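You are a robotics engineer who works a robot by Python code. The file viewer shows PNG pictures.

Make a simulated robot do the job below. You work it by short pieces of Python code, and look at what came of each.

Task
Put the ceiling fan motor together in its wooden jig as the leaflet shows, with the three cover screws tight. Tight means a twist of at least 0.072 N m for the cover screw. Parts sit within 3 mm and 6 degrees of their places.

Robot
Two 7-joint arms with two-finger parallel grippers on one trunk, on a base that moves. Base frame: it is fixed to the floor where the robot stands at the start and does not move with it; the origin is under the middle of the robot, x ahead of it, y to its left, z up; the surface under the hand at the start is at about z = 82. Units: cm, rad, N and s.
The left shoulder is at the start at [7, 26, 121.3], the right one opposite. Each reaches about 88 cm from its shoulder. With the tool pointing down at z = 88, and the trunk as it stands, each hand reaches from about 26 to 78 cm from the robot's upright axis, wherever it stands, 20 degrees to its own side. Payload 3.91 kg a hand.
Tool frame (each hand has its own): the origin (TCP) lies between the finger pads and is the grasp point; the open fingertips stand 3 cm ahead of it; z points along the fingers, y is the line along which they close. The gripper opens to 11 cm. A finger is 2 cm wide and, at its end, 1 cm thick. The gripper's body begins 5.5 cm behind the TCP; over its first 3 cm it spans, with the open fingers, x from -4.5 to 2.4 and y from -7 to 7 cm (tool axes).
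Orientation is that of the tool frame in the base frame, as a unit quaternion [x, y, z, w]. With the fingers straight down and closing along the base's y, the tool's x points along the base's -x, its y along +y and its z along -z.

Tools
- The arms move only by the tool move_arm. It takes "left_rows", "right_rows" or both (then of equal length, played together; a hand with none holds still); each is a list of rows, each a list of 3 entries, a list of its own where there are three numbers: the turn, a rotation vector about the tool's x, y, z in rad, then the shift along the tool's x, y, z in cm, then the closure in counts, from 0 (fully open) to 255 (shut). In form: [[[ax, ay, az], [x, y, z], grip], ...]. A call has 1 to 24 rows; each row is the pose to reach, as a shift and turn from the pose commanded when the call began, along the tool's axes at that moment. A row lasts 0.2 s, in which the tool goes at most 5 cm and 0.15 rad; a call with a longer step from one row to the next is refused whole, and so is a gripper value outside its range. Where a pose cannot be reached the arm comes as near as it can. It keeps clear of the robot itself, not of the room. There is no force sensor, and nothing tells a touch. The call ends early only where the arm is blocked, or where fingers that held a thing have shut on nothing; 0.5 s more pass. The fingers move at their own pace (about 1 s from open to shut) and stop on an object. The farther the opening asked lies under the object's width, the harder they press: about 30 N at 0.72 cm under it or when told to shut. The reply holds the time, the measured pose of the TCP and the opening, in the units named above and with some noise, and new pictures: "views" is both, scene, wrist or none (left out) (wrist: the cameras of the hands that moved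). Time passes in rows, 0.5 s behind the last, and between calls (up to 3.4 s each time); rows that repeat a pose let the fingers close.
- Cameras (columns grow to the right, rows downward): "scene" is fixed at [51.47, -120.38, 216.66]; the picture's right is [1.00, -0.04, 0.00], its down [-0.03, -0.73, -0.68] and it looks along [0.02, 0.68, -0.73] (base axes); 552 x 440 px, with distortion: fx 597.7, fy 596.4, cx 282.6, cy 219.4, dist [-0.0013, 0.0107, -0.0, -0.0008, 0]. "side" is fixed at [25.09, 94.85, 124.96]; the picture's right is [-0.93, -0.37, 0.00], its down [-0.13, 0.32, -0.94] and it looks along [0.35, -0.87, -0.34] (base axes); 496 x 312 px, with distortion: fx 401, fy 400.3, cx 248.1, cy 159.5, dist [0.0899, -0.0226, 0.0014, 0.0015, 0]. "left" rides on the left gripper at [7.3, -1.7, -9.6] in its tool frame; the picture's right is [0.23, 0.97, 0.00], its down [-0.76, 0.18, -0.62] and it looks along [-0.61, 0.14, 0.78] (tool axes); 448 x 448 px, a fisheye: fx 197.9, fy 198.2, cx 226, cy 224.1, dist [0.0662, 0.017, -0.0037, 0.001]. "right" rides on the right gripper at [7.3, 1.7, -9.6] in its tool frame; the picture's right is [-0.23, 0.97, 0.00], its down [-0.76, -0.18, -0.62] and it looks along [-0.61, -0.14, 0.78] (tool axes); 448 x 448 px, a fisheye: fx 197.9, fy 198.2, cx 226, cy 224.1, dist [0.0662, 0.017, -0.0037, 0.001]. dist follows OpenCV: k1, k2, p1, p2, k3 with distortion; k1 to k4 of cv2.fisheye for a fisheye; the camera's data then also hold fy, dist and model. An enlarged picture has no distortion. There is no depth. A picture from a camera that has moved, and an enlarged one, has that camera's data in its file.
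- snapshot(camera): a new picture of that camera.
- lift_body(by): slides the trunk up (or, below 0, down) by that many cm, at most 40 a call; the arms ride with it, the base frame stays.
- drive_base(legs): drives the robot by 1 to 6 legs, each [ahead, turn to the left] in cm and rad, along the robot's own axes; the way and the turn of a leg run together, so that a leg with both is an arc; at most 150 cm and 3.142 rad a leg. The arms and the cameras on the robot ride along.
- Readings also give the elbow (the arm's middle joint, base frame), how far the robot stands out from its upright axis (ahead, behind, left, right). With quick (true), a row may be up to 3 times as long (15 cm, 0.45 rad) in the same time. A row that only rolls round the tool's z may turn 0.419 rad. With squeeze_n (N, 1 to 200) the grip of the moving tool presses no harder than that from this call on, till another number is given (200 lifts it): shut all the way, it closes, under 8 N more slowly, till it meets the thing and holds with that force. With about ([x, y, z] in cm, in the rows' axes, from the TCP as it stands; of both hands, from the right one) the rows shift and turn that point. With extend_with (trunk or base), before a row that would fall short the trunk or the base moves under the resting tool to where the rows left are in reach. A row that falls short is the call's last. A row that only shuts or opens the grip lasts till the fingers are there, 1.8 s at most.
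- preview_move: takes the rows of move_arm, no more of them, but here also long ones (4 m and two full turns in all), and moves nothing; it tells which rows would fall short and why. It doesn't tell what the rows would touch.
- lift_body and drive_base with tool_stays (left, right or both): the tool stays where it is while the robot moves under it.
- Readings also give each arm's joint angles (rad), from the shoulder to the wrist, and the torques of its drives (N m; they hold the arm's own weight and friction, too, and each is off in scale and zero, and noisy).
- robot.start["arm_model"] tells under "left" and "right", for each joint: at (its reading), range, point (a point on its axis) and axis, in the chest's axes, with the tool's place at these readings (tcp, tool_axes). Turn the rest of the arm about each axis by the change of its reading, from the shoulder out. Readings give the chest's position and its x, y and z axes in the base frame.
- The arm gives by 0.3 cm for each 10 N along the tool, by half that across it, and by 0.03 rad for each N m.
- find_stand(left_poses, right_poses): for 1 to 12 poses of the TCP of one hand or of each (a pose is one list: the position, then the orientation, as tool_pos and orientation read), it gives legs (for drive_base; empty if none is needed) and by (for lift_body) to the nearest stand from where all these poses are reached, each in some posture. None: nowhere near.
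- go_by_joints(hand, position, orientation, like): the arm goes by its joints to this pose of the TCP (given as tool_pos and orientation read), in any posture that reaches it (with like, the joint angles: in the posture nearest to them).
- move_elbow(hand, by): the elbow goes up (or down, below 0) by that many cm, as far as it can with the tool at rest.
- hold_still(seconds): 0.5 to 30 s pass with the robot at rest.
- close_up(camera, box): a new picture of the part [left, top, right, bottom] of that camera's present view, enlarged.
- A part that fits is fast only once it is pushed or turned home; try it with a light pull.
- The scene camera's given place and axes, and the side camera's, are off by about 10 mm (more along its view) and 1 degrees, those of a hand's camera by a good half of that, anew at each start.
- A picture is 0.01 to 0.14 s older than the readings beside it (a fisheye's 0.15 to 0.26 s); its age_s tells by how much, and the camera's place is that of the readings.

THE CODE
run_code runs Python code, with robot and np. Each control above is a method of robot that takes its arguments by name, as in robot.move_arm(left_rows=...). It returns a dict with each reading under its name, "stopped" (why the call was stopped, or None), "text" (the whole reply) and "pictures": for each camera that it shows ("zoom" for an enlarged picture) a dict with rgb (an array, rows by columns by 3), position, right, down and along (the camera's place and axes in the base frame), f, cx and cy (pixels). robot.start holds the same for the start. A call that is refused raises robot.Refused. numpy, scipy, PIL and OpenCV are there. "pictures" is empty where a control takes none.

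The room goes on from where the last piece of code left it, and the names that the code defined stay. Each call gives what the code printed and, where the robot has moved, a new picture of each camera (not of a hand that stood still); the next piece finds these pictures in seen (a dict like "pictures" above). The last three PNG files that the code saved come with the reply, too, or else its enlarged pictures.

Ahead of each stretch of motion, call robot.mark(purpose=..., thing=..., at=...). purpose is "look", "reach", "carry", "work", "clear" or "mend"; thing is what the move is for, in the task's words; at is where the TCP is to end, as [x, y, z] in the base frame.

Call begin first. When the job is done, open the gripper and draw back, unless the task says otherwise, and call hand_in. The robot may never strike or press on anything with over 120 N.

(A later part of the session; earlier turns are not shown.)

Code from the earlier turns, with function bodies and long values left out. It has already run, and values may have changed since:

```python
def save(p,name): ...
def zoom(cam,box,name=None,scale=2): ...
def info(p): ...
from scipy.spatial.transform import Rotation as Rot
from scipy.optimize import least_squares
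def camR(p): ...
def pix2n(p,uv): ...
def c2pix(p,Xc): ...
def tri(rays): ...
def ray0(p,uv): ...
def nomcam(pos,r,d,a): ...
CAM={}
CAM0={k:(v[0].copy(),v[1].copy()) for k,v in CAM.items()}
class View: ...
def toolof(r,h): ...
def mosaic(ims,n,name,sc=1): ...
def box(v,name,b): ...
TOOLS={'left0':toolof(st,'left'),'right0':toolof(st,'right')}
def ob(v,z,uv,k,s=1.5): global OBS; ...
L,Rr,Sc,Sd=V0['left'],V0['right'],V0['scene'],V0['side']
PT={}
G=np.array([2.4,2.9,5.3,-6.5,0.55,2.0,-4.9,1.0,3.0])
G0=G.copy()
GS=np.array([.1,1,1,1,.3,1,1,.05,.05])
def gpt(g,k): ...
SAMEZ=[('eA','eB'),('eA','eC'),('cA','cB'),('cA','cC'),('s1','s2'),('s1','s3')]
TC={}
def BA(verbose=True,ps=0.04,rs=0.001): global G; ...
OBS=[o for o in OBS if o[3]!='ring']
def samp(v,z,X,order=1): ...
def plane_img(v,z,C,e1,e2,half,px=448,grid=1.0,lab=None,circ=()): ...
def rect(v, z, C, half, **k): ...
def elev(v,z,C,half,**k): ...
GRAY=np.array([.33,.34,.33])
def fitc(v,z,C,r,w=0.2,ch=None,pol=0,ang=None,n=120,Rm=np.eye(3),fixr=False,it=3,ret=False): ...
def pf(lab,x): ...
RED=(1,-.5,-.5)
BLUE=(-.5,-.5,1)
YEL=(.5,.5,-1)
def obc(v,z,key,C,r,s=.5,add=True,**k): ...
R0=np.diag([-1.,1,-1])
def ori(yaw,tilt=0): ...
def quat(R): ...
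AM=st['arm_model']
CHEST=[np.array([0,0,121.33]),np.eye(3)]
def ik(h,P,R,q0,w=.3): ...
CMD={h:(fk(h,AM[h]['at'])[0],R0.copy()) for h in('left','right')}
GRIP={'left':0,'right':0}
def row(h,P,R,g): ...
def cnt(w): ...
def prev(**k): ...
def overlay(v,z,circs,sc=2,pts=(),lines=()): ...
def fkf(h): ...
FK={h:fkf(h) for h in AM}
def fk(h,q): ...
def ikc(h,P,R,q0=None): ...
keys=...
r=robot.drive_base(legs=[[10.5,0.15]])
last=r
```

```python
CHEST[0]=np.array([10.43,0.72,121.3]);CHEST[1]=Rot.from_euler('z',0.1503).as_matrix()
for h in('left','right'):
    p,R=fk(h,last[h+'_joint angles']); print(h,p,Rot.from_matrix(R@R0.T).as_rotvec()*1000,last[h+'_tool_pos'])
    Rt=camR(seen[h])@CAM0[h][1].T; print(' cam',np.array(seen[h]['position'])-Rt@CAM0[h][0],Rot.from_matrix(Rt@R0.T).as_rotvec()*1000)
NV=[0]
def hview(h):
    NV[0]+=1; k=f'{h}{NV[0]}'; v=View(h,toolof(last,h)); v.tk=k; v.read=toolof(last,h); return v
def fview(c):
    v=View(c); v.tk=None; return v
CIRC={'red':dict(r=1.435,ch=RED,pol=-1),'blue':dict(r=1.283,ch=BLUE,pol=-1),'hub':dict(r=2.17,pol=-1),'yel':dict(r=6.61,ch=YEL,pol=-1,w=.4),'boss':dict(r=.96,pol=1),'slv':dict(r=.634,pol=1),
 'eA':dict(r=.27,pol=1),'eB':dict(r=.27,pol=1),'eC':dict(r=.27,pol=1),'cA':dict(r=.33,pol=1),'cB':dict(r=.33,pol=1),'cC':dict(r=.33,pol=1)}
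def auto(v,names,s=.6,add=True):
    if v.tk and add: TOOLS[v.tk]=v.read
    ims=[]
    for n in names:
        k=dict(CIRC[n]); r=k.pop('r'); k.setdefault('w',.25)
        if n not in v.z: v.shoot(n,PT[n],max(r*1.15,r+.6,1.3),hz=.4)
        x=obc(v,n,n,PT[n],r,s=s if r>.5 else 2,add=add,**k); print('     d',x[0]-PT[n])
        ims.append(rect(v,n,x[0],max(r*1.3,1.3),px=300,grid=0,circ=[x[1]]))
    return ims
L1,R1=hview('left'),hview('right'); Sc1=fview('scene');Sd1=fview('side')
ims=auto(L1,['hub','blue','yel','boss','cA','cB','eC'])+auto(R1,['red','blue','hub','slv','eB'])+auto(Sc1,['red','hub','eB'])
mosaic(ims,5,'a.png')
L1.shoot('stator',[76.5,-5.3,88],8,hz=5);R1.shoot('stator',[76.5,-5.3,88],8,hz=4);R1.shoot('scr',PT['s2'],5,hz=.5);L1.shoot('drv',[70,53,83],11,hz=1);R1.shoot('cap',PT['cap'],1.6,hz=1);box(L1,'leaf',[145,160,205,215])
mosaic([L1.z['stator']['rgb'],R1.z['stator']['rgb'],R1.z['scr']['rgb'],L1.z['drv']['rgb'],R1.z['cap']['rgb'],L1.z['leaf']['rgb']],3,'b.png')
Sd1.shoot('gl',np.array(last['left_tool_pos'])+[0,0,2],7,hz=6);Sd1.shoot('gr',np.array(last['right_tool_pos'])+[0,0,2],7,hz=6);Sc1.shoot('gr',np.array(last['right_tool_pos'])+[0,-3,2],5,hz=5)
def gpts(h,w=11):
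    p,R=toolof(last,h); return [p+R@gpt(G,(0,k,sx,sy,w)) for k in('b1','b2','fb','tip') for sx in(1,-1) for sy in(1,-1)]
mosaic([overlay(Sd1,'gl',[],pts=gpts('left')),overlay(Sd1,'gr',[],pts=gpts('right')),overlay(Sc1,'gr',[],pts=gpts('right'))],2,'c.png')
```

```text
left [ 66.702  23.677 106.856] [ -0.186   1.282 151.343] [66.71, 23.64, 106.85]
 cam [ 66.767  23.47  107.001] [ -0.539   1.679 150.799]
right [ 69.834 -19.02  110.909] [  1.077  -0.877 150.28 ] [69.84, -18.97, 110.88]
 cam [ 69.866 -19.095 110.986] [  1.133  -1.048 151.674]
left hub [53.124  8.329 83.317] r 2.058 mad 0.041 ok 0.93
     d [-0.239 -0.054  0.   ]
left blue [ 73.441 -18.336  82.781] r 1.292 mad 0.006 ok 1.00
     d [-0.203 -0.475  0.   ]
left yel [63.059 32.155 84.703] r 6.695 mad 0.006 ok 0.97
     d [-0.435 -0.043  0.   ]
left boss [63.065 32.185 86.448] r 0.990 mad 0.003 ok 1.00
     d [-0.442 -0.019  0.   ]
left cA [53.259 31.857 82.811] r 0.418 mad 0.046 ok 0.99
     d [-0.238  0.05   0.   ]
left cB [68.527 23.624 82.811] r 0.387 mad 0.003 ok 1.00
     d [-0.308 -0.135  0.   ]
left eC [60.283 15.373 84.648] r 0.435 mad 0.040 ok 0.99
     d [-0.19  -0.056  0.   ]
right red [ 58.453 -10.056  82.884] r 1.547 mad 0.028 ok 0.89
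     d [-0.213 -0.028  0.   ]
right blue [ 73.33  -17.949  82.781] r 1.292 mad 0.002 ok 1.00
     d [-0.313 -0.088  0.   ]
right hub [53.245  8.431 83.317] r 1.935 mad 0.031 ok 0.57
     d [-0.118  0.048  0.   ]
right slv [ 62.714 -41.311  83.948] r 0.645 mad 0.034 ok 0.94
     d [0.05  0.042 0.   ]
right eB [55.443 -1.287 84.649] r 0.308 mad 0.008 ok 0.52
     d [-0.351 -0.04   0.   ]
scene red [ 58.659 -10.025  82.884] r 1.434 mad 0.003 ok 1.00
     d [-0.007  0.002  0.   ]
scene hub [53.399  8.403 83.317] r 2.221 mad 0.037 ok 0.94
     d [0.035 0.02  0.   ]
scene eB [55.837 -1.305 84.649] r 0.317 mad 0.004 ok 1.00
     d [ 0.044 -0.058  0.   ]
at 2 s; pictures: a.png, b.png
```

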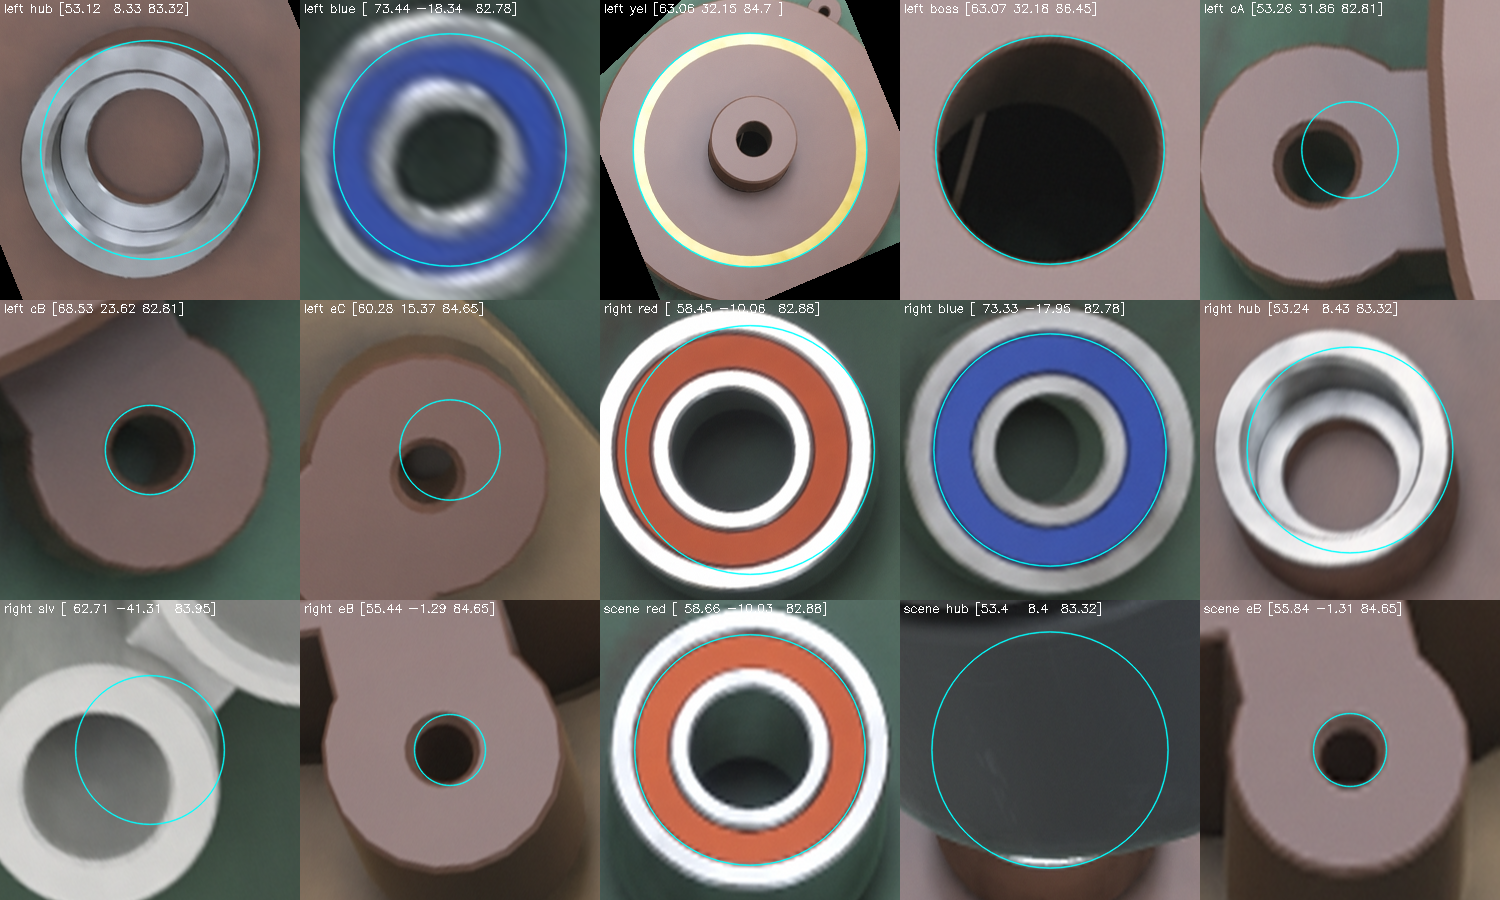

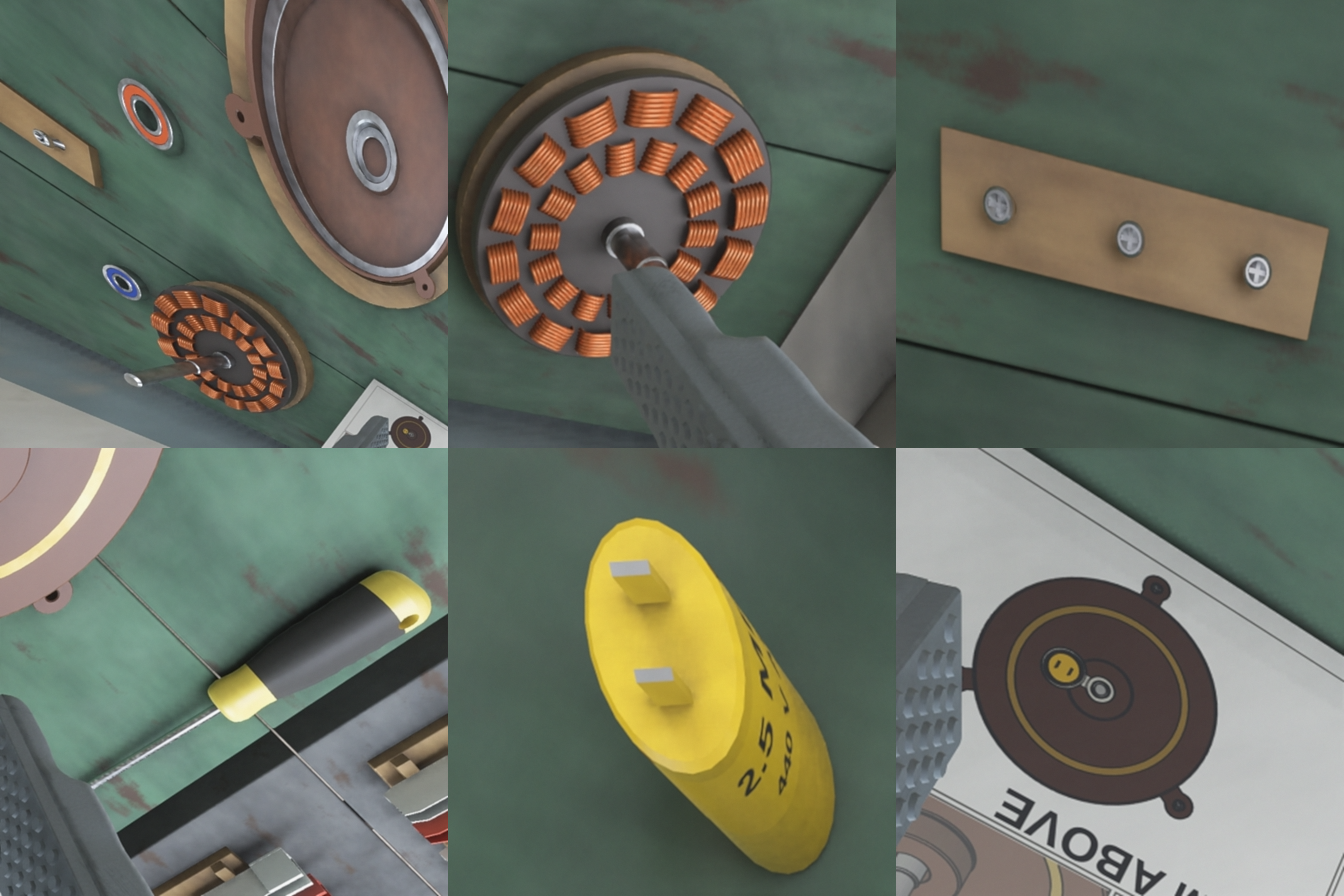

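```python
OBS=[o for o in OBS if o[0] not in (L1,R1) and not(o[0] is Sc1 and o[3]=='hub')]
r=robot.snapshot(camera='left'); print(info(r['pictures']['left'])); print(info(seen['left'])); print(info(L1.z['hub']))
def crop(im,x0,x1): return im[:,x0:x1]
mosaic([crop(overlay(Sd1,'gl',[],pts=gpts('left')),250,750),crop(overlay(Sd1,'gr',[],pts=gpts('right')),250,750),crop(overlay(Sc1,'gr',[],pts=gpts('right')),300,800)],3,'c.png')
```

```text
{'position': [59.69, 20.77, 116.4], 'right': [-0.3703, 0.9289, 0.0003], 'down': [0.7271, 0.2897, 0.6224], 'along': [0.5781, 0.2308, -0.7827], 'f': 197.9, 'cx': 226.0, 'cy': 224.1, 'fy': 198.2, 'dist': [0.0662, 0.017, -0.0037, 0.001], 'model': 'fisheye', 'age_s': 0.184}
{'position': [59.69, 20.77, 116.4], 'right': [-0.3703, 0.9289, 0.0003], 'down': [0.7271, 0.2897, 0.6224], 'along': [0.5781, 0.2308, -0.7827], 'f': 197.9, 'cx': 226.0, 'cy': 224.1, 'fy': 198.2, 'dist': [0.0662, 0.017, -0.0037, 0.001], 'model': 'fisheye', 'age_s': 0.184}
{'position': [59.69, 20.77, 116.4], 'right': [-0.3703, 0.9289, 0.0003], 'down': [0.7271, 0.2897, 0.6224], 'along': [0.5781, 0.2308, -0.7827], 'f': 804.0, 'cx': 606.9, 'cy': 1389.4, 'age_s': 0.184}
at 2 s; pictures: c.png
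```

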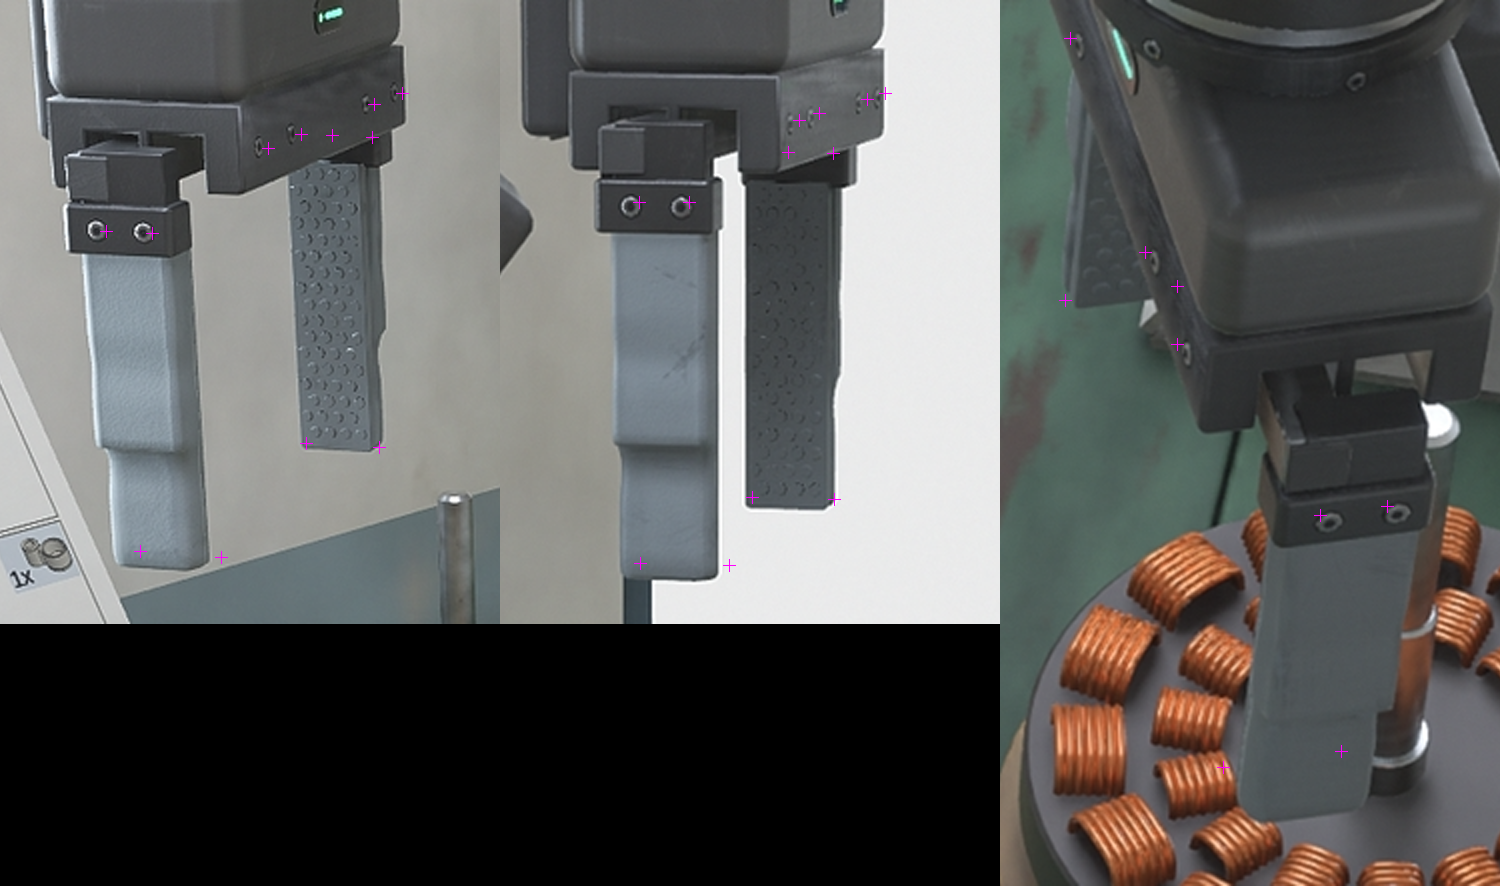

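```python
def coarse(v,z,C,r,ch=None,pol=0,rng=.7,Rm=np.eye(3),ang=None,dr=.05):
    th=np.linspace(0,2*np.pi,48,endpoint=False) if ang is None else np.concatenate([np.radians(np.linspace(a,b,max(5,int(48*(b-a)/360)))) for a,b in ang])
    D=np.c_[np.cos(th),np.sin(th),0*th]@Rm.T; g=np.arange(-rng,rng+1e-6,.035)
    O=np.array([[a,b,0] for a in g for b in g])@Rm.T+C
    d=samp(v,z,O[:,None]+D[None]*(r+dr))-samp(v,z,O[:,None]+D[None]*(r-dr))
    s=np.linalg.norm(d,axis=2) if pol==0 else pol*(d@(GRAY if ch is None else np.array(ch)))
    s=np.nan_to_num(s); s=(np.sign(s)*np.sqrt(np.abs(s))).mean(1); return O[s.argmax()]
for n in('eA','eB','eC'): CIRC[n]=dict(r=.31,pol=1,w=.05)
for n in('cA','cB','cC'): CIRC[n]=dict(r=.385,pol=1,w=.05)
def auto(v,names,s=.6,add=True,rng=.7):
    if v.tk and add: TOOLS[v.tk]=v.read
    ims=[]
    for n in names:
        k=dict(CIRC[n]); r=k.pop('r'); k.setdefault('w',.12)
        if n not in v.z: v.shoot(n,PT[n],max(r*1.15,r+.6,1.3),hz=.4)
        C=coarse(v,n,PT[n],r,k.get('ch'),k['pol'],rng=rng,dr=.12 if r>3 else .05)
        x=fitc(v,n,C,r,**k); print(v.cam,n,'d',x[0]-PT[n],'r %.3f mad %.3f ok %.2f'%x[1:])
        u=v.proj(n,np.array([x[0],x[0]+[.01,0,0],x[0]+[0,.01,0]])); sg=max(np.linalg.norm(u[1:]-u[0],axis=1).max()*(1.2 if r>.5 else 2.5),.4)
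        if add: ob(v,n,u[0],n,sg)
        ims.append(rect(v,n,x[0],max(r*1.3,1.3),px=250,grid=0,circ=[x[1]]))
    return ims
ims=auto(L1,['hub','blue','yel','boss','cA','cB','eC'])+auto(R1,['red','blue','hub','slv','eB'])
mosaic(ims,6,'a.png')
for uv,k in [((103,205),'s3'),((234,238),'s2'),((362,271),'s1')]: ob(R1,'scr',uv,k,1.5)
ob(L1,'stator',(132,380),'shaft',1); ob(L1,'drv',(53,148),'cC',1.5)
f=lambda u,x0,k:(np.array([u[0]-500*k+x0,u[1]])+.5)/2-.5
for u,k in [((258,148),('b2',1,1)),((291,133),('b1',1,1)),((366,103),('b1',1,-1)),((394,93),('b2',1,-1)),((97,230),('fb',-1,1)),((143,232),('fb',1,1))]: ob(Sd1,'gl',f(u,250,0),(L1.tk,*k,11),.7)
for u,k in [((790,125),('b2',1,1)),((810,119),('b1',1,1)),((859,104),('b1',1,-1)),((877,99),('b2',1,-1)),((631,205),('fb',-1,1)),((681,206),('fb',1,1))]: ob(Sd1,'gr',f(u,250,1),(R1.tk,*k,11),.7)
for u,k in [((1078,44),('b1',1,1)),((1154,261),('b1',1,-1)),((1187,353),('b2',1,-1)),((1329,522),('fb',1,-1)),((1396,513),('fb',-1,-1))]: ob(Sc1,'gr',f(u,300,2),(R1.tk,*k,11),.7)
GS[8]=.1
BA()
```

```text
left hub d [-0.457 -0.255  0.   ] r 2.195 mad 0.006 ok 1.00
left blue d [-0.234 -0.56   0.   ] r 1.291 mad 0.004 ok 1.00
left yel d [-0.435 -0.043  0.   ] r 6.695 mad 0.006 ok 0.97
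left boss d [-0.442 -0.018  0.   ] r 0.990 mad 0.003 ok 1.00
left cA d [-0.519 -0.072  0.   ] r 0.388 mad 0.002 ok 1.00
left cB d [-0.308 -0.135  0.   ] r 0.388 mad 0.003 ok 1.00
left eC d [-0.355 -0.244  0.   ] r 0.288 mad 0.008 ok 1.00
right red d [-0.435 -0.027  0.   ] r 1.433 mad 0.001 ok 1.00
right blue d [-0.313 -0.088  0.   ] r 1.292 mad 0.002 ok 1.00
right hub d [-0.465  0.087  0.   ] r 2.197 mad 0.009 ok 1.00
right slv d [-0.41  -0.273  0.   ] r 0.640 mad 0.002 ok 1.00
right eB d [-0.418 -0.032  0.   ] r 0.323 mad 0.003 ok 1.00
rms 0.654865261907274
 big side None blue blue [-4.632 -0.973]
 big side None shaft shaft [ 2.831 -6.132]
 big left left0 boss boss [ 2.076 -0.446]
 big right right2 blue blue [ 0.215 -1.768]
left [ 0.762  0.144 -0.968] [-0.259  0.098 -0.652] sd [0.036 0.017 0.116]
right [ 0.303 -0.021  0.651] [-0.656  0.22  -0.346] sd [0.036 0.018 0.115]
scene [-0.885 -0.18  -0.205] [-0.389 -0.025 -0.608] sd [0.285 0.201 0.284]
side [-0.402 -0.408 -0.522] [-0.174 -0.38   0.096] sd [0.166 0.165 0.182]
left0 [-0.137  0.003  0.003] [ 2.19   2.371 -0.114]
right0 [-0.095  0.005  0.074] [-0.357  2.892 -0.553]
left1 [ 0.16  -0.041 -0.028] [-3.044 -2.863  0.023]
right2 [ 0.093  0.031 -0.031] [-0.028 -4.134 -0.164]
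G [ 2.331  2.534  4.615 -6.233  0.545  1.675 -4.713  1.002  2.998]
blue [ 73.68  -17.861  82.928] [0.096 0.048 0.129]
boss [63.432 32.205 86.504] [0.097 0.063 0.128]
cA [53.44  31.726 82.968] [0.108 0.075 0.144]
cB [68.88  23.707 82.968] [0.107 0.058 0.144]
cC [68.11  41.205 82.969] [0.135 0.113 0.144]
cap [ 52.138 -28.005  86.82 ] [0.092 0.063 0.149]
cup [ 64.658 -39.179  83.862] [0.103 0.079 0.141]
eA [43.756 11.028 84.662] [0.106 0.087 0.134]
eB [55.825 -1.308 84.663] [0.089 0.049 0.133]
eC [60.51  15.304 84.662] [0.095 0.05  0.134]
hub [53.374  8.35  83.339] [0.092 0.042 0.133]
red [ 58.689 -10.04   82.944] [0.09  0.04  0.129]
s1 [ 63.508 -18.381  83.782] [0.094 0.054 0.132]
s2 [ 62.431 -22.23   83.782] [0.094 0.056 0.132]
s3 [ 61.351 -26.058  83.782] [0.095 0.06  0.132]
shaft [76.379 -5.531 96.287] [0.086 0.073 0.133]
slv [ 62.702 -41.358  84.065] [0.099 0.076 0.133]
yel [63.434 32.187 84.766] [0.1   0.064 0.129]
at 2 s; pictures: a.png
```

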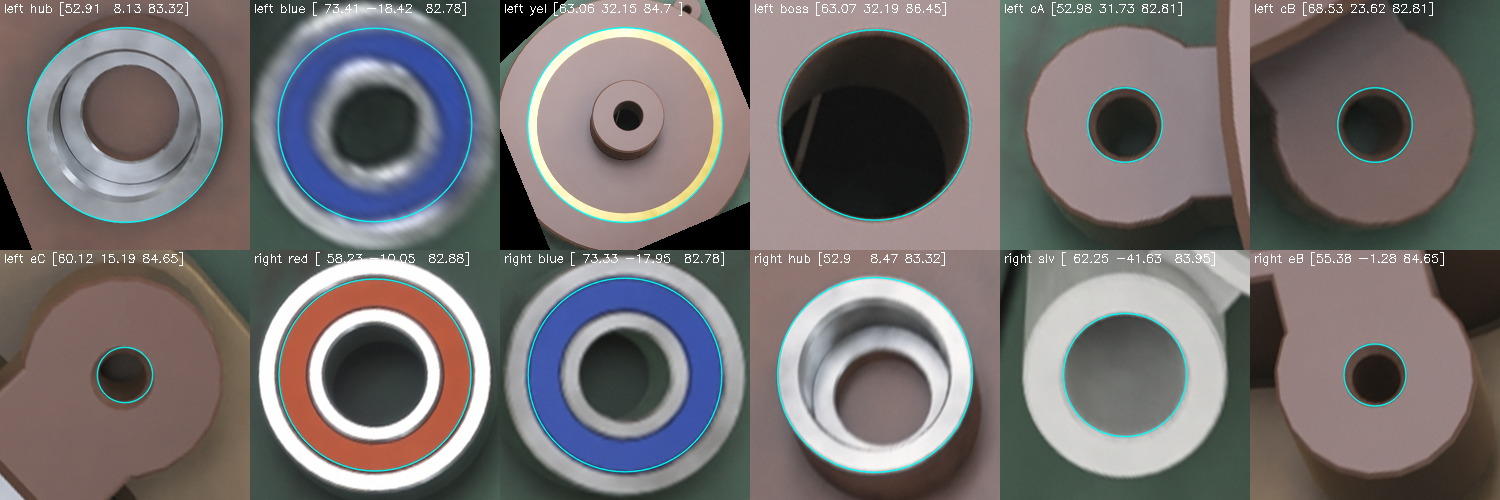

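```python
OBS=[o for o in OBS if not(o[0] is Sd and o[3]=='blue')]
BA(ps=.3,rs=.005)
```

```text
rms 0.5937190761643907
 big side None shaft shaft [ 2.717 -6.052]
 big right right2 blue blue [ 0.127 -1.818]
left [ 0.719  0.148 -1.049] [ 0.072  0.152 -0.581] sd [0.049 0.024 0.12 ]
right [0.262 0.001 0.574] [-0.324 -0.012 -0.372] sd [0.046 0.021 0.118]
scene [-0.371  0.115  0.027] [-0.493 -0.239 -0.293] sd [0.445 0.515 0.493]
side [-0.148 -0.449 -0.313] [-0.279 -0.177 -0.233] sd [0.331 0.405 0.297]
left0 [-0.108 -0.028  0.012] [2.9   3.754 0.367]
right0 [-0.115  0.097  0.16 ] [-0.243  3.053 -0.958]
left1 [ 0.209 -0.139 -0.081] [-4.865 -1.507  1.095]
right2 [ 0.069  0.098 -0.062] [-0.937 -4.129 -1.198]
G [ 2.312  2.535  4.614 -6.277  0.544  1.684 -4.742  1.004  3.002]
blue [ 73.46  -17.875  82.923] [0.199 0.174 0.226]
boss [63.315 32.13  86.527] [0.195 0.209 0.228]
cA [53.293 31.683 83.   ] [0.202 0.212 0.242]
cB [68.712 23.619 83.   ] [0.201 0.194 0.242]
cC [67.974 41.113 83.001] [0.227 0.248 0.242]
cap [ 51.94  -27.974  86.976] [0.191 0.189 0.24 ]
cup [ 64.417 -39.169  83.95 ] [0.21  0.213 0.241]
eA [43.6   11.023 84.78 ] [0.196 0.191 0.228]
eB [55.652 -1.328 84.781] [0.18  0.164 0.228]
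eC [60.357 15.249 84.78 ] [0.186 0.177 0.228]
hub [53.209  8.313 83.454] [0.183 0.169 0.23 ]
red [ 58.488 -10.049  83.047] [0.184 0.164 0.227]
s1 [ 63.297 -18.381  83.866] [0.19  0.173 0.229]
s2 [ 62.217 -22.225  83.866] [0.192 0.179 0.229]
s3 [ 61.134 -26.051  83.866] [0.194 0.186 0.229]
shaft [76.254 -5.551 96.25 ] [0.185 0.171 0.21 ]
slv [ 62.466 -41.345  84.172] [0.209 0.215 0.239]
yel [63.305 32.111 84.79 ] [0.197 0.21  0.231]
at 2 s; pictures: none, as the robot has not moved
```

```python
INT={c:np.zeros(7) for c in CAM}  # pinhole s,dx,dy ; fisheye s,dx,dy,k
def warp(Xc,k):
    Xc=np.atleast_2d(Xc)
    r=np.hypot(Xc[:,0],Xc[:,1])+1e-12; th=np.arctan2(r,Xc[:,2]); m=Xc[:,:2]*(th/r*(1+k[3]+k[6]*th**2))[:,None]+k[4:6]
    t=np.linalg.norm(m,axis=1)+1e-12; d=np.c_[m*(np.sin(t)/t)[:,None],np.cos(t)]
    d=np.c_[d[:,:2]*(1+k[0])+d[:,2:]*k[1:3],d[:,2]]; return d/np.linalg.norm(d,axis=1)[:,None]
def unwarp(d,k):
    x=d.copy()
    for i in range(6): x=x+(d-warp(x,k)); x/=np.linalg.norm(x,axis=1)[:,None]
    return x
View.toc=lambda s,X: warp((np.atleast_2d(X)-s.pose()[0])@s.pose()[1],INT[s.cam])
View.ray=lambda s,name,uv:(s.pose()[0],s.pose()[1]@unwarp(pix2n(s.z[name],uv),INT[s.cam])[0])
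TPRI={}
EXTRA=[lambda P:(P['yel'][:2]-P['boss'][:2])/.01, lambda P:((P['cA']+P['cB']+P['cC'])[:2]/3-P['yel'][:2])/.01, lambda P:((P['eA']+P['eB']+P['eC'])[:2]/3-P['hub'][:2])/.01,
 lambda P:np.array([P['red'][2]-P['blue'][2]-.1,(P['cA'][2]-P['blue'][2]-.02)/2])/.015]
def BA(verbose=True,ps=0.04,rs=0.001,pin=.005,fish=.005):
    global G
    cams=list(CAM); tks=list(TOOLS); names=sorted({o[3] for o in OBS if isinstance(o[3],str)})
    for n in names:
        if n not in PT: PT[n]=tri([o[0].ray(o[1],o[2]) for o in OBS if o[3]==n])[0]
    nc,nt=len(cams),len(tks); N=len(OBS)
    x0=np.r_[np.zeros(6*nc+6*nt+7*nc),G,np.concatenate([PT[n] for n in names])]
    D=np.array([pix2n(o[0].z[o[1]],o[2])[0] for o in OBS]); W=np.zeros((N,2,3))
    for i,o in enumerate(OBS):
        p=o[0].z[o[1]]; Jm=(pix2n(p,o[2]+np.eye(2)*.1)-D[i]).T/.1*o[4]; u,s,vt=np.linalg.svd(Jm,full_matrices=False)
        s=np.hypot(s,.0003 if o[0].tk else .00006); W[i]=(u/s).T
    ci=np.array([cams.index(o[0].cam) for o in OBS]); vi=np.array([tks.index(o[0].tk) if o[0].tk else nt for o in OBS])
    isw=np.array([isinstance(o[3],str) for o in OBS]); pi=np.array([names.index(o[3]) for o in OBS if isinstance(o[3],str)]); gk=[o[3] for o in OBS if not isinstance(o[3],str)]; gi=np.array([tks.index(k[0]) for k in gk])
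    GB=np.array([gpt(np.zeros(len(G)),k) for k in gk]); GA=np.array([[gpt(e,k) for e in np.eye(len(G))] for k in gk])-GB[:,None]
    Cp=np.array([CAM0[c][0] for c in cams]);CR=np.array([CAM0[c][1] for c in cams]);Tp=np.array([TOOLS[k][0] for k in tks]);TR=np.array([TOOLS[k][1] for k in tks])
    pri=np.concatenate([np.r_[[1.]*3,[.015]*3]*(1 if c in('scene','side') else .55) for c in cams]+[np.repeat(TPRI.get(k,(ps,rs)),3) for k in tks]+[np.r_[[pin]*3,[1e-7 if c in('scene','side') else fish]*4] for c in cams]+[GS])
    mu=np.r_[np.zeros(len(pri)-len(G)),G0]
    def unpack(x):
        a=x[:6*nc].reshape(-1,6);b=x[6*nc:6*nc+6*nt].reshape(-1,6);o=6*nc+6*nt;k=x[o:o+7*nc].reshape(-1,7);o+=7*nc
        return Cp+a[:,:3],CR@Rot.from_rotvec(a[:,3:]).as_matrix(),np.r_[Tp+b[:,:3],np.zeros((1,3))],np.r_[Rot.from_rotvec(b[:,3:]).as_matrix()@TR,np.eye(3)[None]],k,x[o:o+len(G)],x[o+len(G):].reshape(-1,3)
    def res(x):
        cp,cR,tp,tR,k,g,P=unpack(x); X=np.zeros((N,3)); X[isw]=P[pi]
        X[~isw]=tp[gi]+np.einsum('nij,nj->ni',tR[gi],GB+np.einsum('g,ngj->nj',g,GA))
        X=np.einsum('nji,nj->ni',tR[vi],X-tp[vi]); X=np.einsum('nji,nj->ni',cR[ci],X-cp[ci])
        for j in range(nc): X[ci==j]=warp(X[ci==j],k[j])
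        Pd=dict(zip(names,P))
        return np.concatenate([np.einsum('nij,nj->ni',W,X-D).ravel(),(x[:len(pri)]-mu)/pri,[(Pd[a][2]-Pd[b][2])/0.01 for a,b in SAMEZ]]+[f(Pd) for f in EXTRA])
    r=least_squares(res,x0,x_scale='jac'); r=least_squares(res,r.x,loss='soft_l1',f_scale=2,x_scale='jac')
    cp,cR,tp,tR,k,G,P=unpack(r.x)
    for i,c in enumerate(cams): CAM[c]=(cp[i],cR[i]); INT[c]=k[i]
    for i,t in enumerate(tks): TC[t]=(tp[i],tR[i])
    PT.update(dict(zip(names,P)))
    for o in OBS:
        if o[0].tk: o[0].tool=TC[o[0].tk]
    e=r.fun[:2*N].reshape(-1,2); sd=np.sqrt(np.diag(np.linalg.inv(r.jac.T@r.jac)))
    print('rms',np.sqrt((e**2).mean()),'cost',r.cost)
    if verbose:
        for o,ee in zip(OBS,e):
            if np.abs(ee).max()>2: print(' big',o[0].cam,o[0].tk,o[1],o[3],ee)
        for i,c in enumerate(cams): print(c,r.x[6*i:6*i+3],np.degrees(r.x[6*i+3:6*i+6]),'int',k[i]*1000)
        for i,t in enumerate(tks): print(t,r.x[24+6*i:24+6*i+3],r.x[24+6*i+3:24+6*i+6]*1000)
        print('G',G)
    if verbose==2:
        o=len(r.x)-3*len(names)
        for i,n in enumerate(names): print(n,PT[n],sd[o+3*i:o+3*i+3])
for pin,fish in[(1e-7,1e-7),(.01,1e-7),(1e-7,.01),(.01,.01)]:
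    print('---',pin,fish); BA(1,ps=.15,rs=.003,pin=pin,fish=fish)
```

```text
--- 1e-07 1e-07
rms 0.554289830340567 cost 45.45333468703183
 big side None shaft shaft [-2.902  1.084]
 big right right2 blue blue [-0.073  2.258]
left [ 0.727  0.149 -1.043] [ 0.05   0.137 -0.597] int [-0.  0.  0.  0. -0.  0.  0.]
right [ 0.268 -0.003  0.583] [-0.378  0.025 -0.381] int [-0.  0.  0.  0.  0. -0.  0.]
scene [-0.436  0.038  0.139] [-0.513 -0.214 -0.352] int [ 0.  0. -0.  0.  0. -0.  0.]
side [-0.26  -0.355 -0.419] [-0.215 -0.222 -0.189] int [ 0.  0.  0.  0.  0.  0. -0.]
left0 [-0.126 -0.005 -0.008] [-3.477  2.86  -0.115]
right0 [-0.115  0.05   0.159] [-0.144  3.099  0.944]
left1 [ 0.193 -0.1   -0.091] [ 4.18  -1.455 -0.584]
right2 [ 0.08   0.059 -0.04 ] [ 1.161 -3.761  1.067]
G [ 2.32   2.535  4.613 -6.275  0.545  1.679 -4.737  1.004  3.002]
--- 0.01 1e-07
rms 0.4993126998955221 cost 38.66256091223097
 big side None shaft shaft [-3.155  1.274]
left [ 0.661  0.175 -1.002] [ 0.061  0.202 -0.582] int [-5.427  3.333  1.733  0.    -0.     0.     0.   ]
right [ 0.201 -0.004  0.613] [-0.402  0.12  -0.386] int [-3.764  3.342  2.695  0.     0.    -0.     0.   ]
scene [-0.137  0.005  0.013] [-0.287 -0.32  -0.274] int [ 1.004  0.122 -3.308  0.     0.    -0.     0.   ]
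side [-0.362 -0.011 -0.186] [-0.325 -0.113 -0.307] int [ 5.633  0.941  1.429  0.     0.    -0.    -0.   ]
left0 [-0.132 -0.014  0.011] [-2.525  2.91  -0.118]
right0 [-0.083  0.054  0.141] [0.214 2.641 1.224]
left1 [ 0.156 -0.089 -0.06 ] [ 3.874 -1.54  -1.541]
right2 [ 0.076  0.047 -0.078] [ 2.095 -3.096  0.937]
G [ 2.308  2.526  4.594 -6.271  0.544  1.673 -4.734  1.002  3.002]
--- 1e-07 0.01
rms 0.5041380931011774 cost 39.45089983804712
 big side None shaft shaft [-3.136  1.153]
left [ 0.666  0.147 -1.005] [-0.109 -0.176 -0.634] int [-0.     0.    -0.    -5.361 -6.849  3.776  3.619]
right [ 0.239 -0.017  0.588] [-0.287  0.152 -0.394] int [-0.     0.     0.    -1.998  1.652  0.066  2.165]
scene [-0.224  0.078  0.054] [-0.495 -0.301 -0.296] int [ 0.  0. -0.  0.  0. -0.  0.]
side [-0.277 -0.333 -0.351] [-0.25  -0.204 -0.261] int [ 0.  0.  0.  0.  0.  0. -0.]
left0 [-0.115 -0.032 -0.017] [-3.015  2.751 -0.02 ]
right0 [-0.114  0.047  0.169] [0.057 3.357 0.867]
left1 [ 0.176 -0.074 -0.077] [ 2.732 -2.204 -0.642]
right2 [ 0.075  0.064 -0.05 ] [ 1.86  -3.264  0.731]
G [ 2.322  2.525  4.594 -6.279  0.545  1.658 -4.735  1.004  3.001]
--- 0.01 0.01
rms 0.48287322384666 cost 36.503805113645726
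 big side None shaft shaft [-3.247  1.338]
left [ 0.657  0.164 -1.008] [-0.105 -0.136 -0.622] int [-3.695  1.501 -0.299 -2.166 -5.516  4.848  2.678]
right [0.214 0.002 0.596] [-0.317  0.275 -0.352] int [-1.713  4.103  0.389 -0.302  2.442  0.974  1.555]
scene [-0.165  0.013  0.117] [-0.332 -0.277 -0.259] int [ 0.809  0.793 -2.995  0.     0.    -0.     0.   ]
side [-0.358 -0.03  -0.161] [-0.275 -0.135 -0.314] int [ 4.628  0.575 -0.01   0.     0.    -0.    -0.   ]
left0 [-0.119 -0.035  0.004] [-2.794  2.653 -0.05 ]
right0 [-0.102  0.063  0.141] [0.453 2.818 1.264]
left1 [ 0.169 -0.082 -0.055] [ 2.537 -2.154 -1.049]
right2 [ 0.073  0.054 -0.079] [ 2.222 -2.822  0.711]
G [ 2.311  2.526  4.594 -6.275  0.544  1.676 -4.739  1.003  3.004]
at 2 s; pictures: none, as the robot has not moved
```

```python
from scipy.interpolate import CubicSpline
def ba(v=1): BA(v,ps=.12,rs=.003,pin=.004,fish=.004)
ba(2)
rs_=[]
for v in(Sc,Rr):
    x=fitc(v,'ring',[41.5,-19.1,83.75],8.35,pol=-1,w=.4); pf(v.cam,x); rs_.append(v.ray('ring',v.proj('ring',x[0])[0]))
RING=tri(rs_)[0]; print('ring',RING)
CMD={h:(np.array([10.46,.72,0])+CHEST[1]@CMD[h][0],CHEST[1]@R0) for h in CMD}; print(CMD)
def slerp(Ra,Rb,t): return Ra@Rot.from_rotvec(Rot.from_matrix(Ra.T@Rb).as_rotvec()*t).as_matrix()
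def path(h,wps,v=3.5,w=.13,blend=2.0,n=None,start=None,acc=1.2):
    """wps: (pos,R,grip) ; rounded corners, eased speed -> list of (pos,R,grip)"""
    W=[start or (CMD[h][0],CMD[h][1],GRIP[h])]
    for p,R,g in wps: W.append((np.array(p,float),W[-1][1] if R is None else R,W[-1][2] if g is None else g))
    d=[max(np.linalg.norm(b[0]-a[0]),Rot.from_matrix(a[1].T@b[1]).magnitude()*v/w,1e-6) for a,b in zip(W,W[1:])]; s=np.r_[0,np.cumsum(d)]
    def lin(u):
        i=int(np.clip(np.searchsorted(s,u)-1,0,len(d)-1)); t=(u-s[i])/d[i]; a,b=W[i],W[i+1]
        return a[0]+(b[0]-a[0])*t,slerp(a[1],b[1],t),a[2]+(b[2]-a[2])*t
    def mix(a,b,t): return a[0]+(b[0]-a[0])*t,slerp(a[1],b[1],t),a[2]+(b[2]-a[2])*t
    def at(u):
        for i in range(1,len(d)):
            b=min(blend,d[i-1]/2,d[i]/2)
            if b>0 and abs(u-s[i])<b:
                t=(u-s[i]+b)/2/b; m=mix(mix(lin(s[i]-b),W[i],t),mix(W[i],lin(s[i]+b),t),t); return m[0],m[1],lin(u)[2]
        return lin(u)
    prof=lambda n:np.minimum(v,acc*np.minimum(np.arange(n)+.7,np.arange(n)[::-1]+.6))
    m=1
    while prof(m).sum()<s[-1]: m+=1
    m=max(m,n or 0); u=np.cumsum(prof(m)); return [at(x) for x in u/u[-1]*s[-1]]
LOG=[]
def go(left=None,right=None,check=True,quiet=False,**kw):
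    global last
    P={h:list(x) for h,x in(('left',left),('right',right)) if x}; n=max(len(x) for x in P.values())
    for h in P: P[h]+=[P[h][-1]]*(n-len(P[h]))
    for i in range(0,n,24):
        rows={h+'_rows':[row(h,*x) for x in P[h][i:i+24]] for h in P}
        if check:
            t=robot.preview_move(**rows)['text']
            if 'would fall short' in t and 'row' in t.split('would fall short')[1][:8]: print('PREVIEW',t); raise RuntimeError('short')
        last=r=robot.move_arm(**rows,**kw); LOG.append({k:v for k,v in r.items() if k!='pictures'})
        for h in P:
            e=P[h][min(i+24,n)-1]; CMD[h]=(np.array(e[0],float),e[1]); GRIP[h]=e[2]
        if r['stopped'] or 'short' in r['text']: print(r['text']); raise RuntimeError('stopped')
    if not quiet:
        for h in P: rep(h)
    return r
def rep(h):
    p,R=toolof(last,h); print(f"t={last['clock']} {h} cmd",CMD[h][0],'read-cmd',p-CMD[h][0],(Rot.from_matrix(R@CMD[h][1].T).as_rotvec()*1000).round(0),'open',last[h+'_opening'],'\n   q',last[h+'_joint angles'],'tq',last[h+'_joint torques'],'chest',last['chest position'][2])
def hold(x,g,n=1): return [(x[0],x[1],g)]*n
gR=np.array([RING[0]+7.78,RING[1],RING[2]+3+2.0])
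pr=path('right',[(gR+[0,0,3],ori(90),cnt(3.5)),(gR,None,None)])
pl=path('left',[([63.3,32.2,103],ori(-8),cnt(7.5))],n=len(pr))
print(len(pr)); print(robot.preview_move(left_rows=[row('left',*x) for x in pl],right_rows=[row('right',*x) for x in pr])['text'])
robot.mark(purpose='reach',thing='rotor ring',at=gR.tolist())
r=go(left=pl,right=pr); print(r['text'])
```

```text
rms 0.49333194212967435 cost 39.743932490294526
 big side None shaft shaft [-3.247  1.2  ]
left [ 0.677  0.168 -1.02 ] [-0.006 -0.025 -0.599] int [-2.714  1.321  0.229 -1.566 -2.825  2.307  2.326]
right [ 0.227 -0.004  0.592] [-0.329  0.198 -0.368] int [-1.384  3.33   0.633 -0.526  1.01   0.46   1.473]
scene [-0.19   0.005  0.088] [-0.443 -0.298 -0.281] int [ 0.471  0.196 -0.91   0.     0.    -0.     0.   ]
side [-0.321 -0.218 -0.244] [-0.302 -0.177 -0.281] int [ 2.183  0.354  0.551  0.     0.    -0.    -0.   ]
left0 [-0.13  -0.011  0.004] [-2.852  2.764  0.126]
right0 [-0.096  0.044  0.144] [0.333 2.906 1.272]
left1 [ 0.16  -0.076 -0.061] [ 3.035 -1.878 -1.035]
right2 [ 0.082  0.044 -0.069] [ 2.06  -2.958  0.822]
G [ 2.315  2.527  4.598 -6.277  0.545  1.671 -4.739  1.003  3.003]
blue [ 73.427 -17.933  82.929] [0.112 0.096 0.161]
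boss [63.263 32.119 86.49 ] [0.112 0.13  0.158]
cA [53.234 31.674 82.952] [0.117 0.132 0.162]
cB [68.664 23.578 82.952] [0.116 0.12  0.163]
cC [67.891 41.097 82.953] [0.131 0.162 0.163]
cap [ 51.935 -28.035  86.974] [0.103 0.108 0.175]
cup [ 64.41  -39.22   83.939] [0.118 0.135 0.172]
eA [43.584 10.992 84.752] [0.11  0.105 0.163]
eB [55.622 -1.359 84.752] [0.092 0.084 0.163]
eC [60.306 15.222 84.751] [0.101 0.096 0.163]
hub [53.171  8.286 83.426] [0.094 0.084 0.164]
red [ 58.458 -10.089  83.028] [0.093 0.081 0.161]
s1 [ 63.276 -18.429  83.833] [0.101 0.094 0.164]
s2 [ 62.202 -22.271  83.833] [0.103 0.099 0.164]
s3 [ 61.126 -26.091  83.833] [0.104 0.106 0.164]
shaft [76.223 -5.595 96.219] [0.109 0.108 0.151]
slv [ 62.474 -41.383  84.138] [0.115 0.137 0.168]
yel [63.261 32.116 84.738] [0.112 0.13  0.161]
scene [ 41.442 -18.929  83.75 ] r 8.358 mad 0.012 ok 1.00
right [ 41.44  -19.174  83.75 ] r 8.373 mad 0.013 ok 0.82
ring [ 41.495 -19.253  84.164]
{'left': (array([ 66.701,  23.65 , 106.9  ]), array([[-0.989, -0.15 ,  0.   ],
       [-0.15 ,  0.989,  0.   ],
       [ 0.   ,  0.   , -1.   ]])), 'right': (array([ 69.78, -18.99, 110.88]), array([[-0.989, -0.15 ,  0.   ],
       [-0.15 ,  0.989,  0.   ],
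       [ 0.   ,  0.   , -1.   ]]))}
15
every row is in reach
t=5.2 left cmd [ 63.3  32.2 103. ] read-cmd [ 0.16 -0.04 -0.05] [ 0.  0. -2.] open 7.68 
   q [1.995, 0.435, -2.068, 1.597, -1.251, 0.375, 2.407] tq [21.68, -3.36, 6.85, -4.81, 0.42, -0.05, 0.41] chest 121.47
t=5.2 right cmd [ 49.275 -19.253  89.164] read-cmd [ 0.145  0.053 -0.074] [-6.  0. -1.] open 3.48 
   q [1.808, 0.607, -2.227, 2.414, -1.072, -0.237, 1.833] tq [16.29, -1.07, 5.04, 1.94, -0.02, -0.05, 0.21] chest 121.47
clock: 5.2
left_tool_pos: [63.46, 32.16, 102.95]
left_orientation: [0.071, 0.998, 0.0, 0.0]
left_opening: 7.68
left_joint angles: [1.995, 0.435, -2.068, 1.597, -1.251, 0.375, 2.407]
left_joint torques: [21.68, -3.36, 6.85, -4.81, 0.42, -0.05, 0.41]
left_elbow: [44.03, 45.9, 134.79]
right_tool_pos: [49.42, -19.2, 89.09]
right_orientation: [-0.707, 0.708, -0.002, -0.002]
right_opening: 3.48
right_joint angles: [1.808, 0.607, -2.227, 2.414, -1.072, -0.237, 1.833]
right_joint torques: [16.29, -1.07, 5.04, 1.94, -0.02, -0.05, 0.21]
right_elbow: [55.78, -38.58, 127.12]
left joints allow a turn about the tool's z of: [5.585, -0.524]
right joints allow a turn about the tool's z of: [1.047, -4.712]
trunk travel left (down, up): [-72.3, 21.7]
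robot x, y, heading: [10.4, 0.69, 0.147]
stands out: [62.1, 28.4, 47.5, 53.5]
chest position: [10.5, 0.72, 121.47]
chest axes: [[0.9888, 0.1494, -0.0002], [-0.1494, 0.9888, -0.0001], [0.0002, 0.0001, 1.0]]
at 5 s; pictures: scene, right, left, side
```

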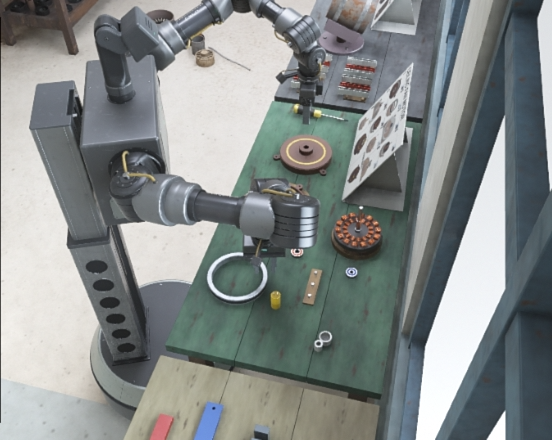

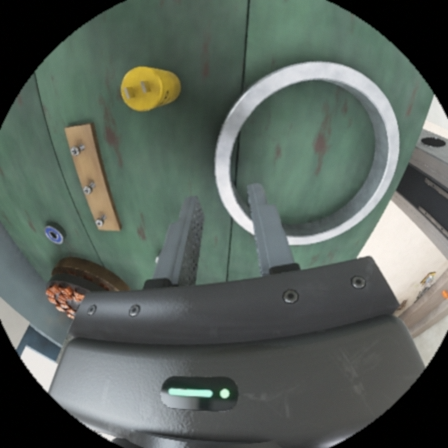

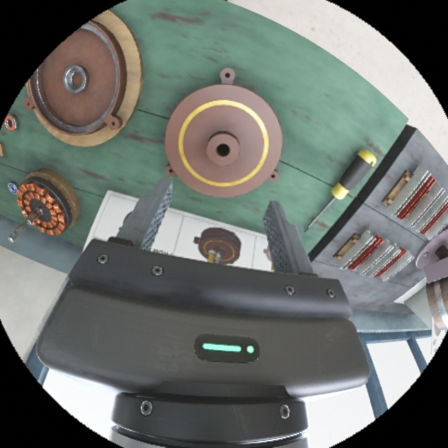

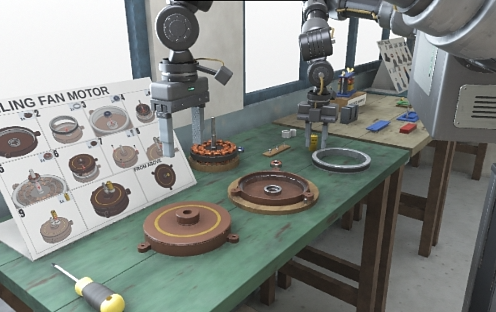

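```python
L2,R2=hview('left'),hview('right'); Sc2=fview('scene');Sd2=fview('side')
PT['ring']=np.array([41.45,-19.15,83.8]); CIRC['ring']=dict(r=8.36,pol=-1,w=.2); CIRC['cap']=dict(r=1.22,pol=-1,ch=YEL)
box(R2,'ring',[205,52,405,255])
ims=auto(L2,['hub','yel','boss','cA','eC','red'])+auto(R2,['blue','ring'])+auto(Sc2,['yel','boss','cA','cB'])+auto(Sc,['ring'])+auto(Rr,['ring'])
mosaic(ims,7,'a.png')
box(R2,'scr',[60,135,125,235]); box(R2,'f',[175,170,290,260])
Sd2.shoot('gr',np.array(last['right_tool_pos'])+[0,0,0],5,hz=5); Sd2.shoot('gl',np.array(last['left_tool_pos'])+[0,0,2],6,hz=6); Sc2.shoot('gl',np.array(last['left_tool_pos'])+[0,-3,2],4,hz=5); Sc2.shoot('gr',np.array(last['right_tool_pos'])+[0,0,3],6,hz=5)
mosaic([overlay(R2,'scr',[],1.3,pts=[PT[k] for k in('s1','s2','s3')]),overlay(R2,'f',[],1.3,pts=gpts('right',3.48)),overlay(Sd2,'gr',[],1.3,pts=gpts('right',3.48)),overlay(Sd2,'gl',[],1.3,pts=gpts('left',7.68))],2,'b.png')
mosaic([overlay(Sc2,'gr',[],1.3,pts=gpts('right',3.48)),overlay(Sc2,'gl',[],1.3,pts=gpts('left',7.68))],2,'c.png')
```

```text
left hub d [0.25  0.267 0.   ] r 2.173 mad 0.007 ok 1.00
left yel d [0.319 0.028 0.   ] r 6.604 mad 0.005 ok 1.00
left boss d [0.332 0.031 0.   ] r 0.970 mad 0.003 ok 1.00
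left cA d [0.375 0.11  0.   ] r 0.382 mad 0.001 ok 1.00
left eC d [0.244 0.221 0.   ] r 0.256 mad 0.003 ok 1.00
left red d [0.185 0.408 0.   ] r 1.413 mad 0.006 ok 1.00
right blue d [-0.475 -0.069  0.   ] r 1.232 mad 0.004 ok 1.00
right ring d [ 0.376 -0.008  0.   ] r 8.250 mad 0.007 ok 0.93
scene yel d [-0.005 -0.012  0.   ] r 6.592 mad 0.007 ok 1.00
scene boss d [0.022 0.    0.   ] r 0.964 mad 0.007 ok 1.00
scene cA d [0.042 0.019 0.   ] r 0.377 mad 0.006 ok 1.00
scene cB d [-0.044  0.038  0.   ] r 0.369 mad 0.004 ok 0.84
scene ring d [-0.001  0.183  0.   ] r 8.358 mad 0.009 ok 1.00
Traceback (most recent call last):
  File "code25", line 5, in <module>
    ims=auto(L2,['hub','yel','boss','cA','eC','red'])+auto(R2,['blue','ring'])+auto(Sc2,['yel','boss','cA','cB'])+auto(Sc,['ring'])+auto(Rr,['ring'])
                                                                                                                                    ~~~~^^^^^^^^^^^^^
  File "code21", line 12, in auto
    if v.tk and add: TOOLS[v.tk]=v.read
                                 ^^^^^^
AttributeError: 'View' object has no attribute 'read'
at 5 s; pictures: 134_zoom.png, 135_zoom.png, 136_zoom.png
```

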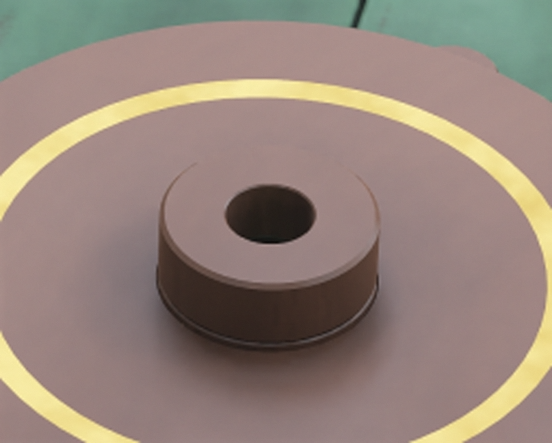

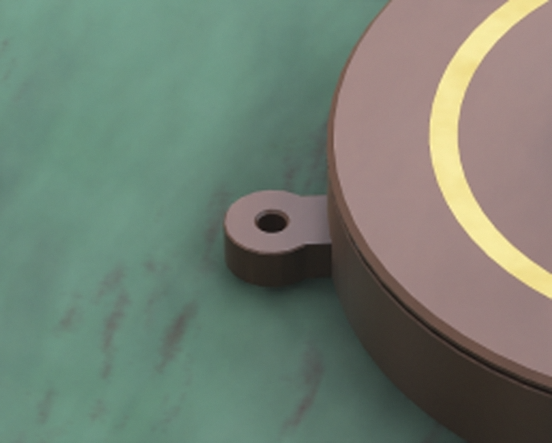

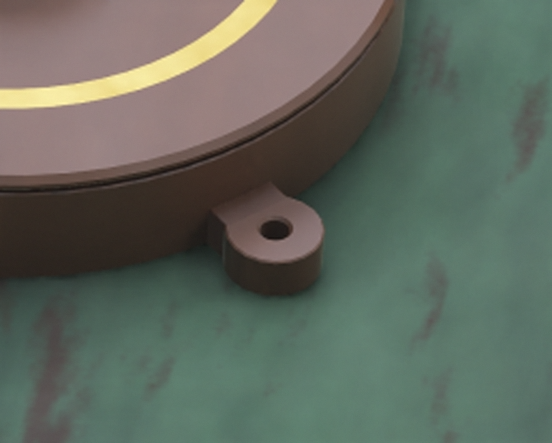

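```python
L.read=TOOLS['left0'];Rr.read=TOOLS['right0']
auto(Rr,['ring'])
box(R2,'scr',[60,135,125,235]); box(R2,'f',[175,170,290,260])
Sd2.shoot('gr',np.array(last['right_tool_pos'])+[0,0,0],5,hz=5); Sd2.shoot('gl',np.array(last['left_tool_pos'])+[0,0,2],6,hz=6); Sc2.shoot('gl',np.array(last['left_tool_pos'])+[0,-3,2],4,hz=5); Sc2.shoot('gr',np.array(last['right_tool_pos'])+[0,0,3],6,hz=5)
mosaic([overlay(R2,'scr',[],1.5,pts=[PT[k] for k in('s1','s2','s3')]),overlay(R2,'f',[],1.5,pts=gpts('right',3.48)),overlay(Sd2,'gr',[],1.5,pts=gpts('right',3.48)),overlay(Sd2,'gl',[],1.5,pts=gpts('left',7.68))],2,'b.png')
mosaic([overlay(Sc2,'gr',[],1.5,pts=gpts('right',3.48)),overlay(Sc2,'gl',[],1.5,pts=gpts('left',7.68))],2,'c.png')
```

```text
right ring d [ 0.002 -0.037  0.   ] r 8.364 mad 0.009 ok 0.82
at 5 s; pictures: b.png, c.png
```

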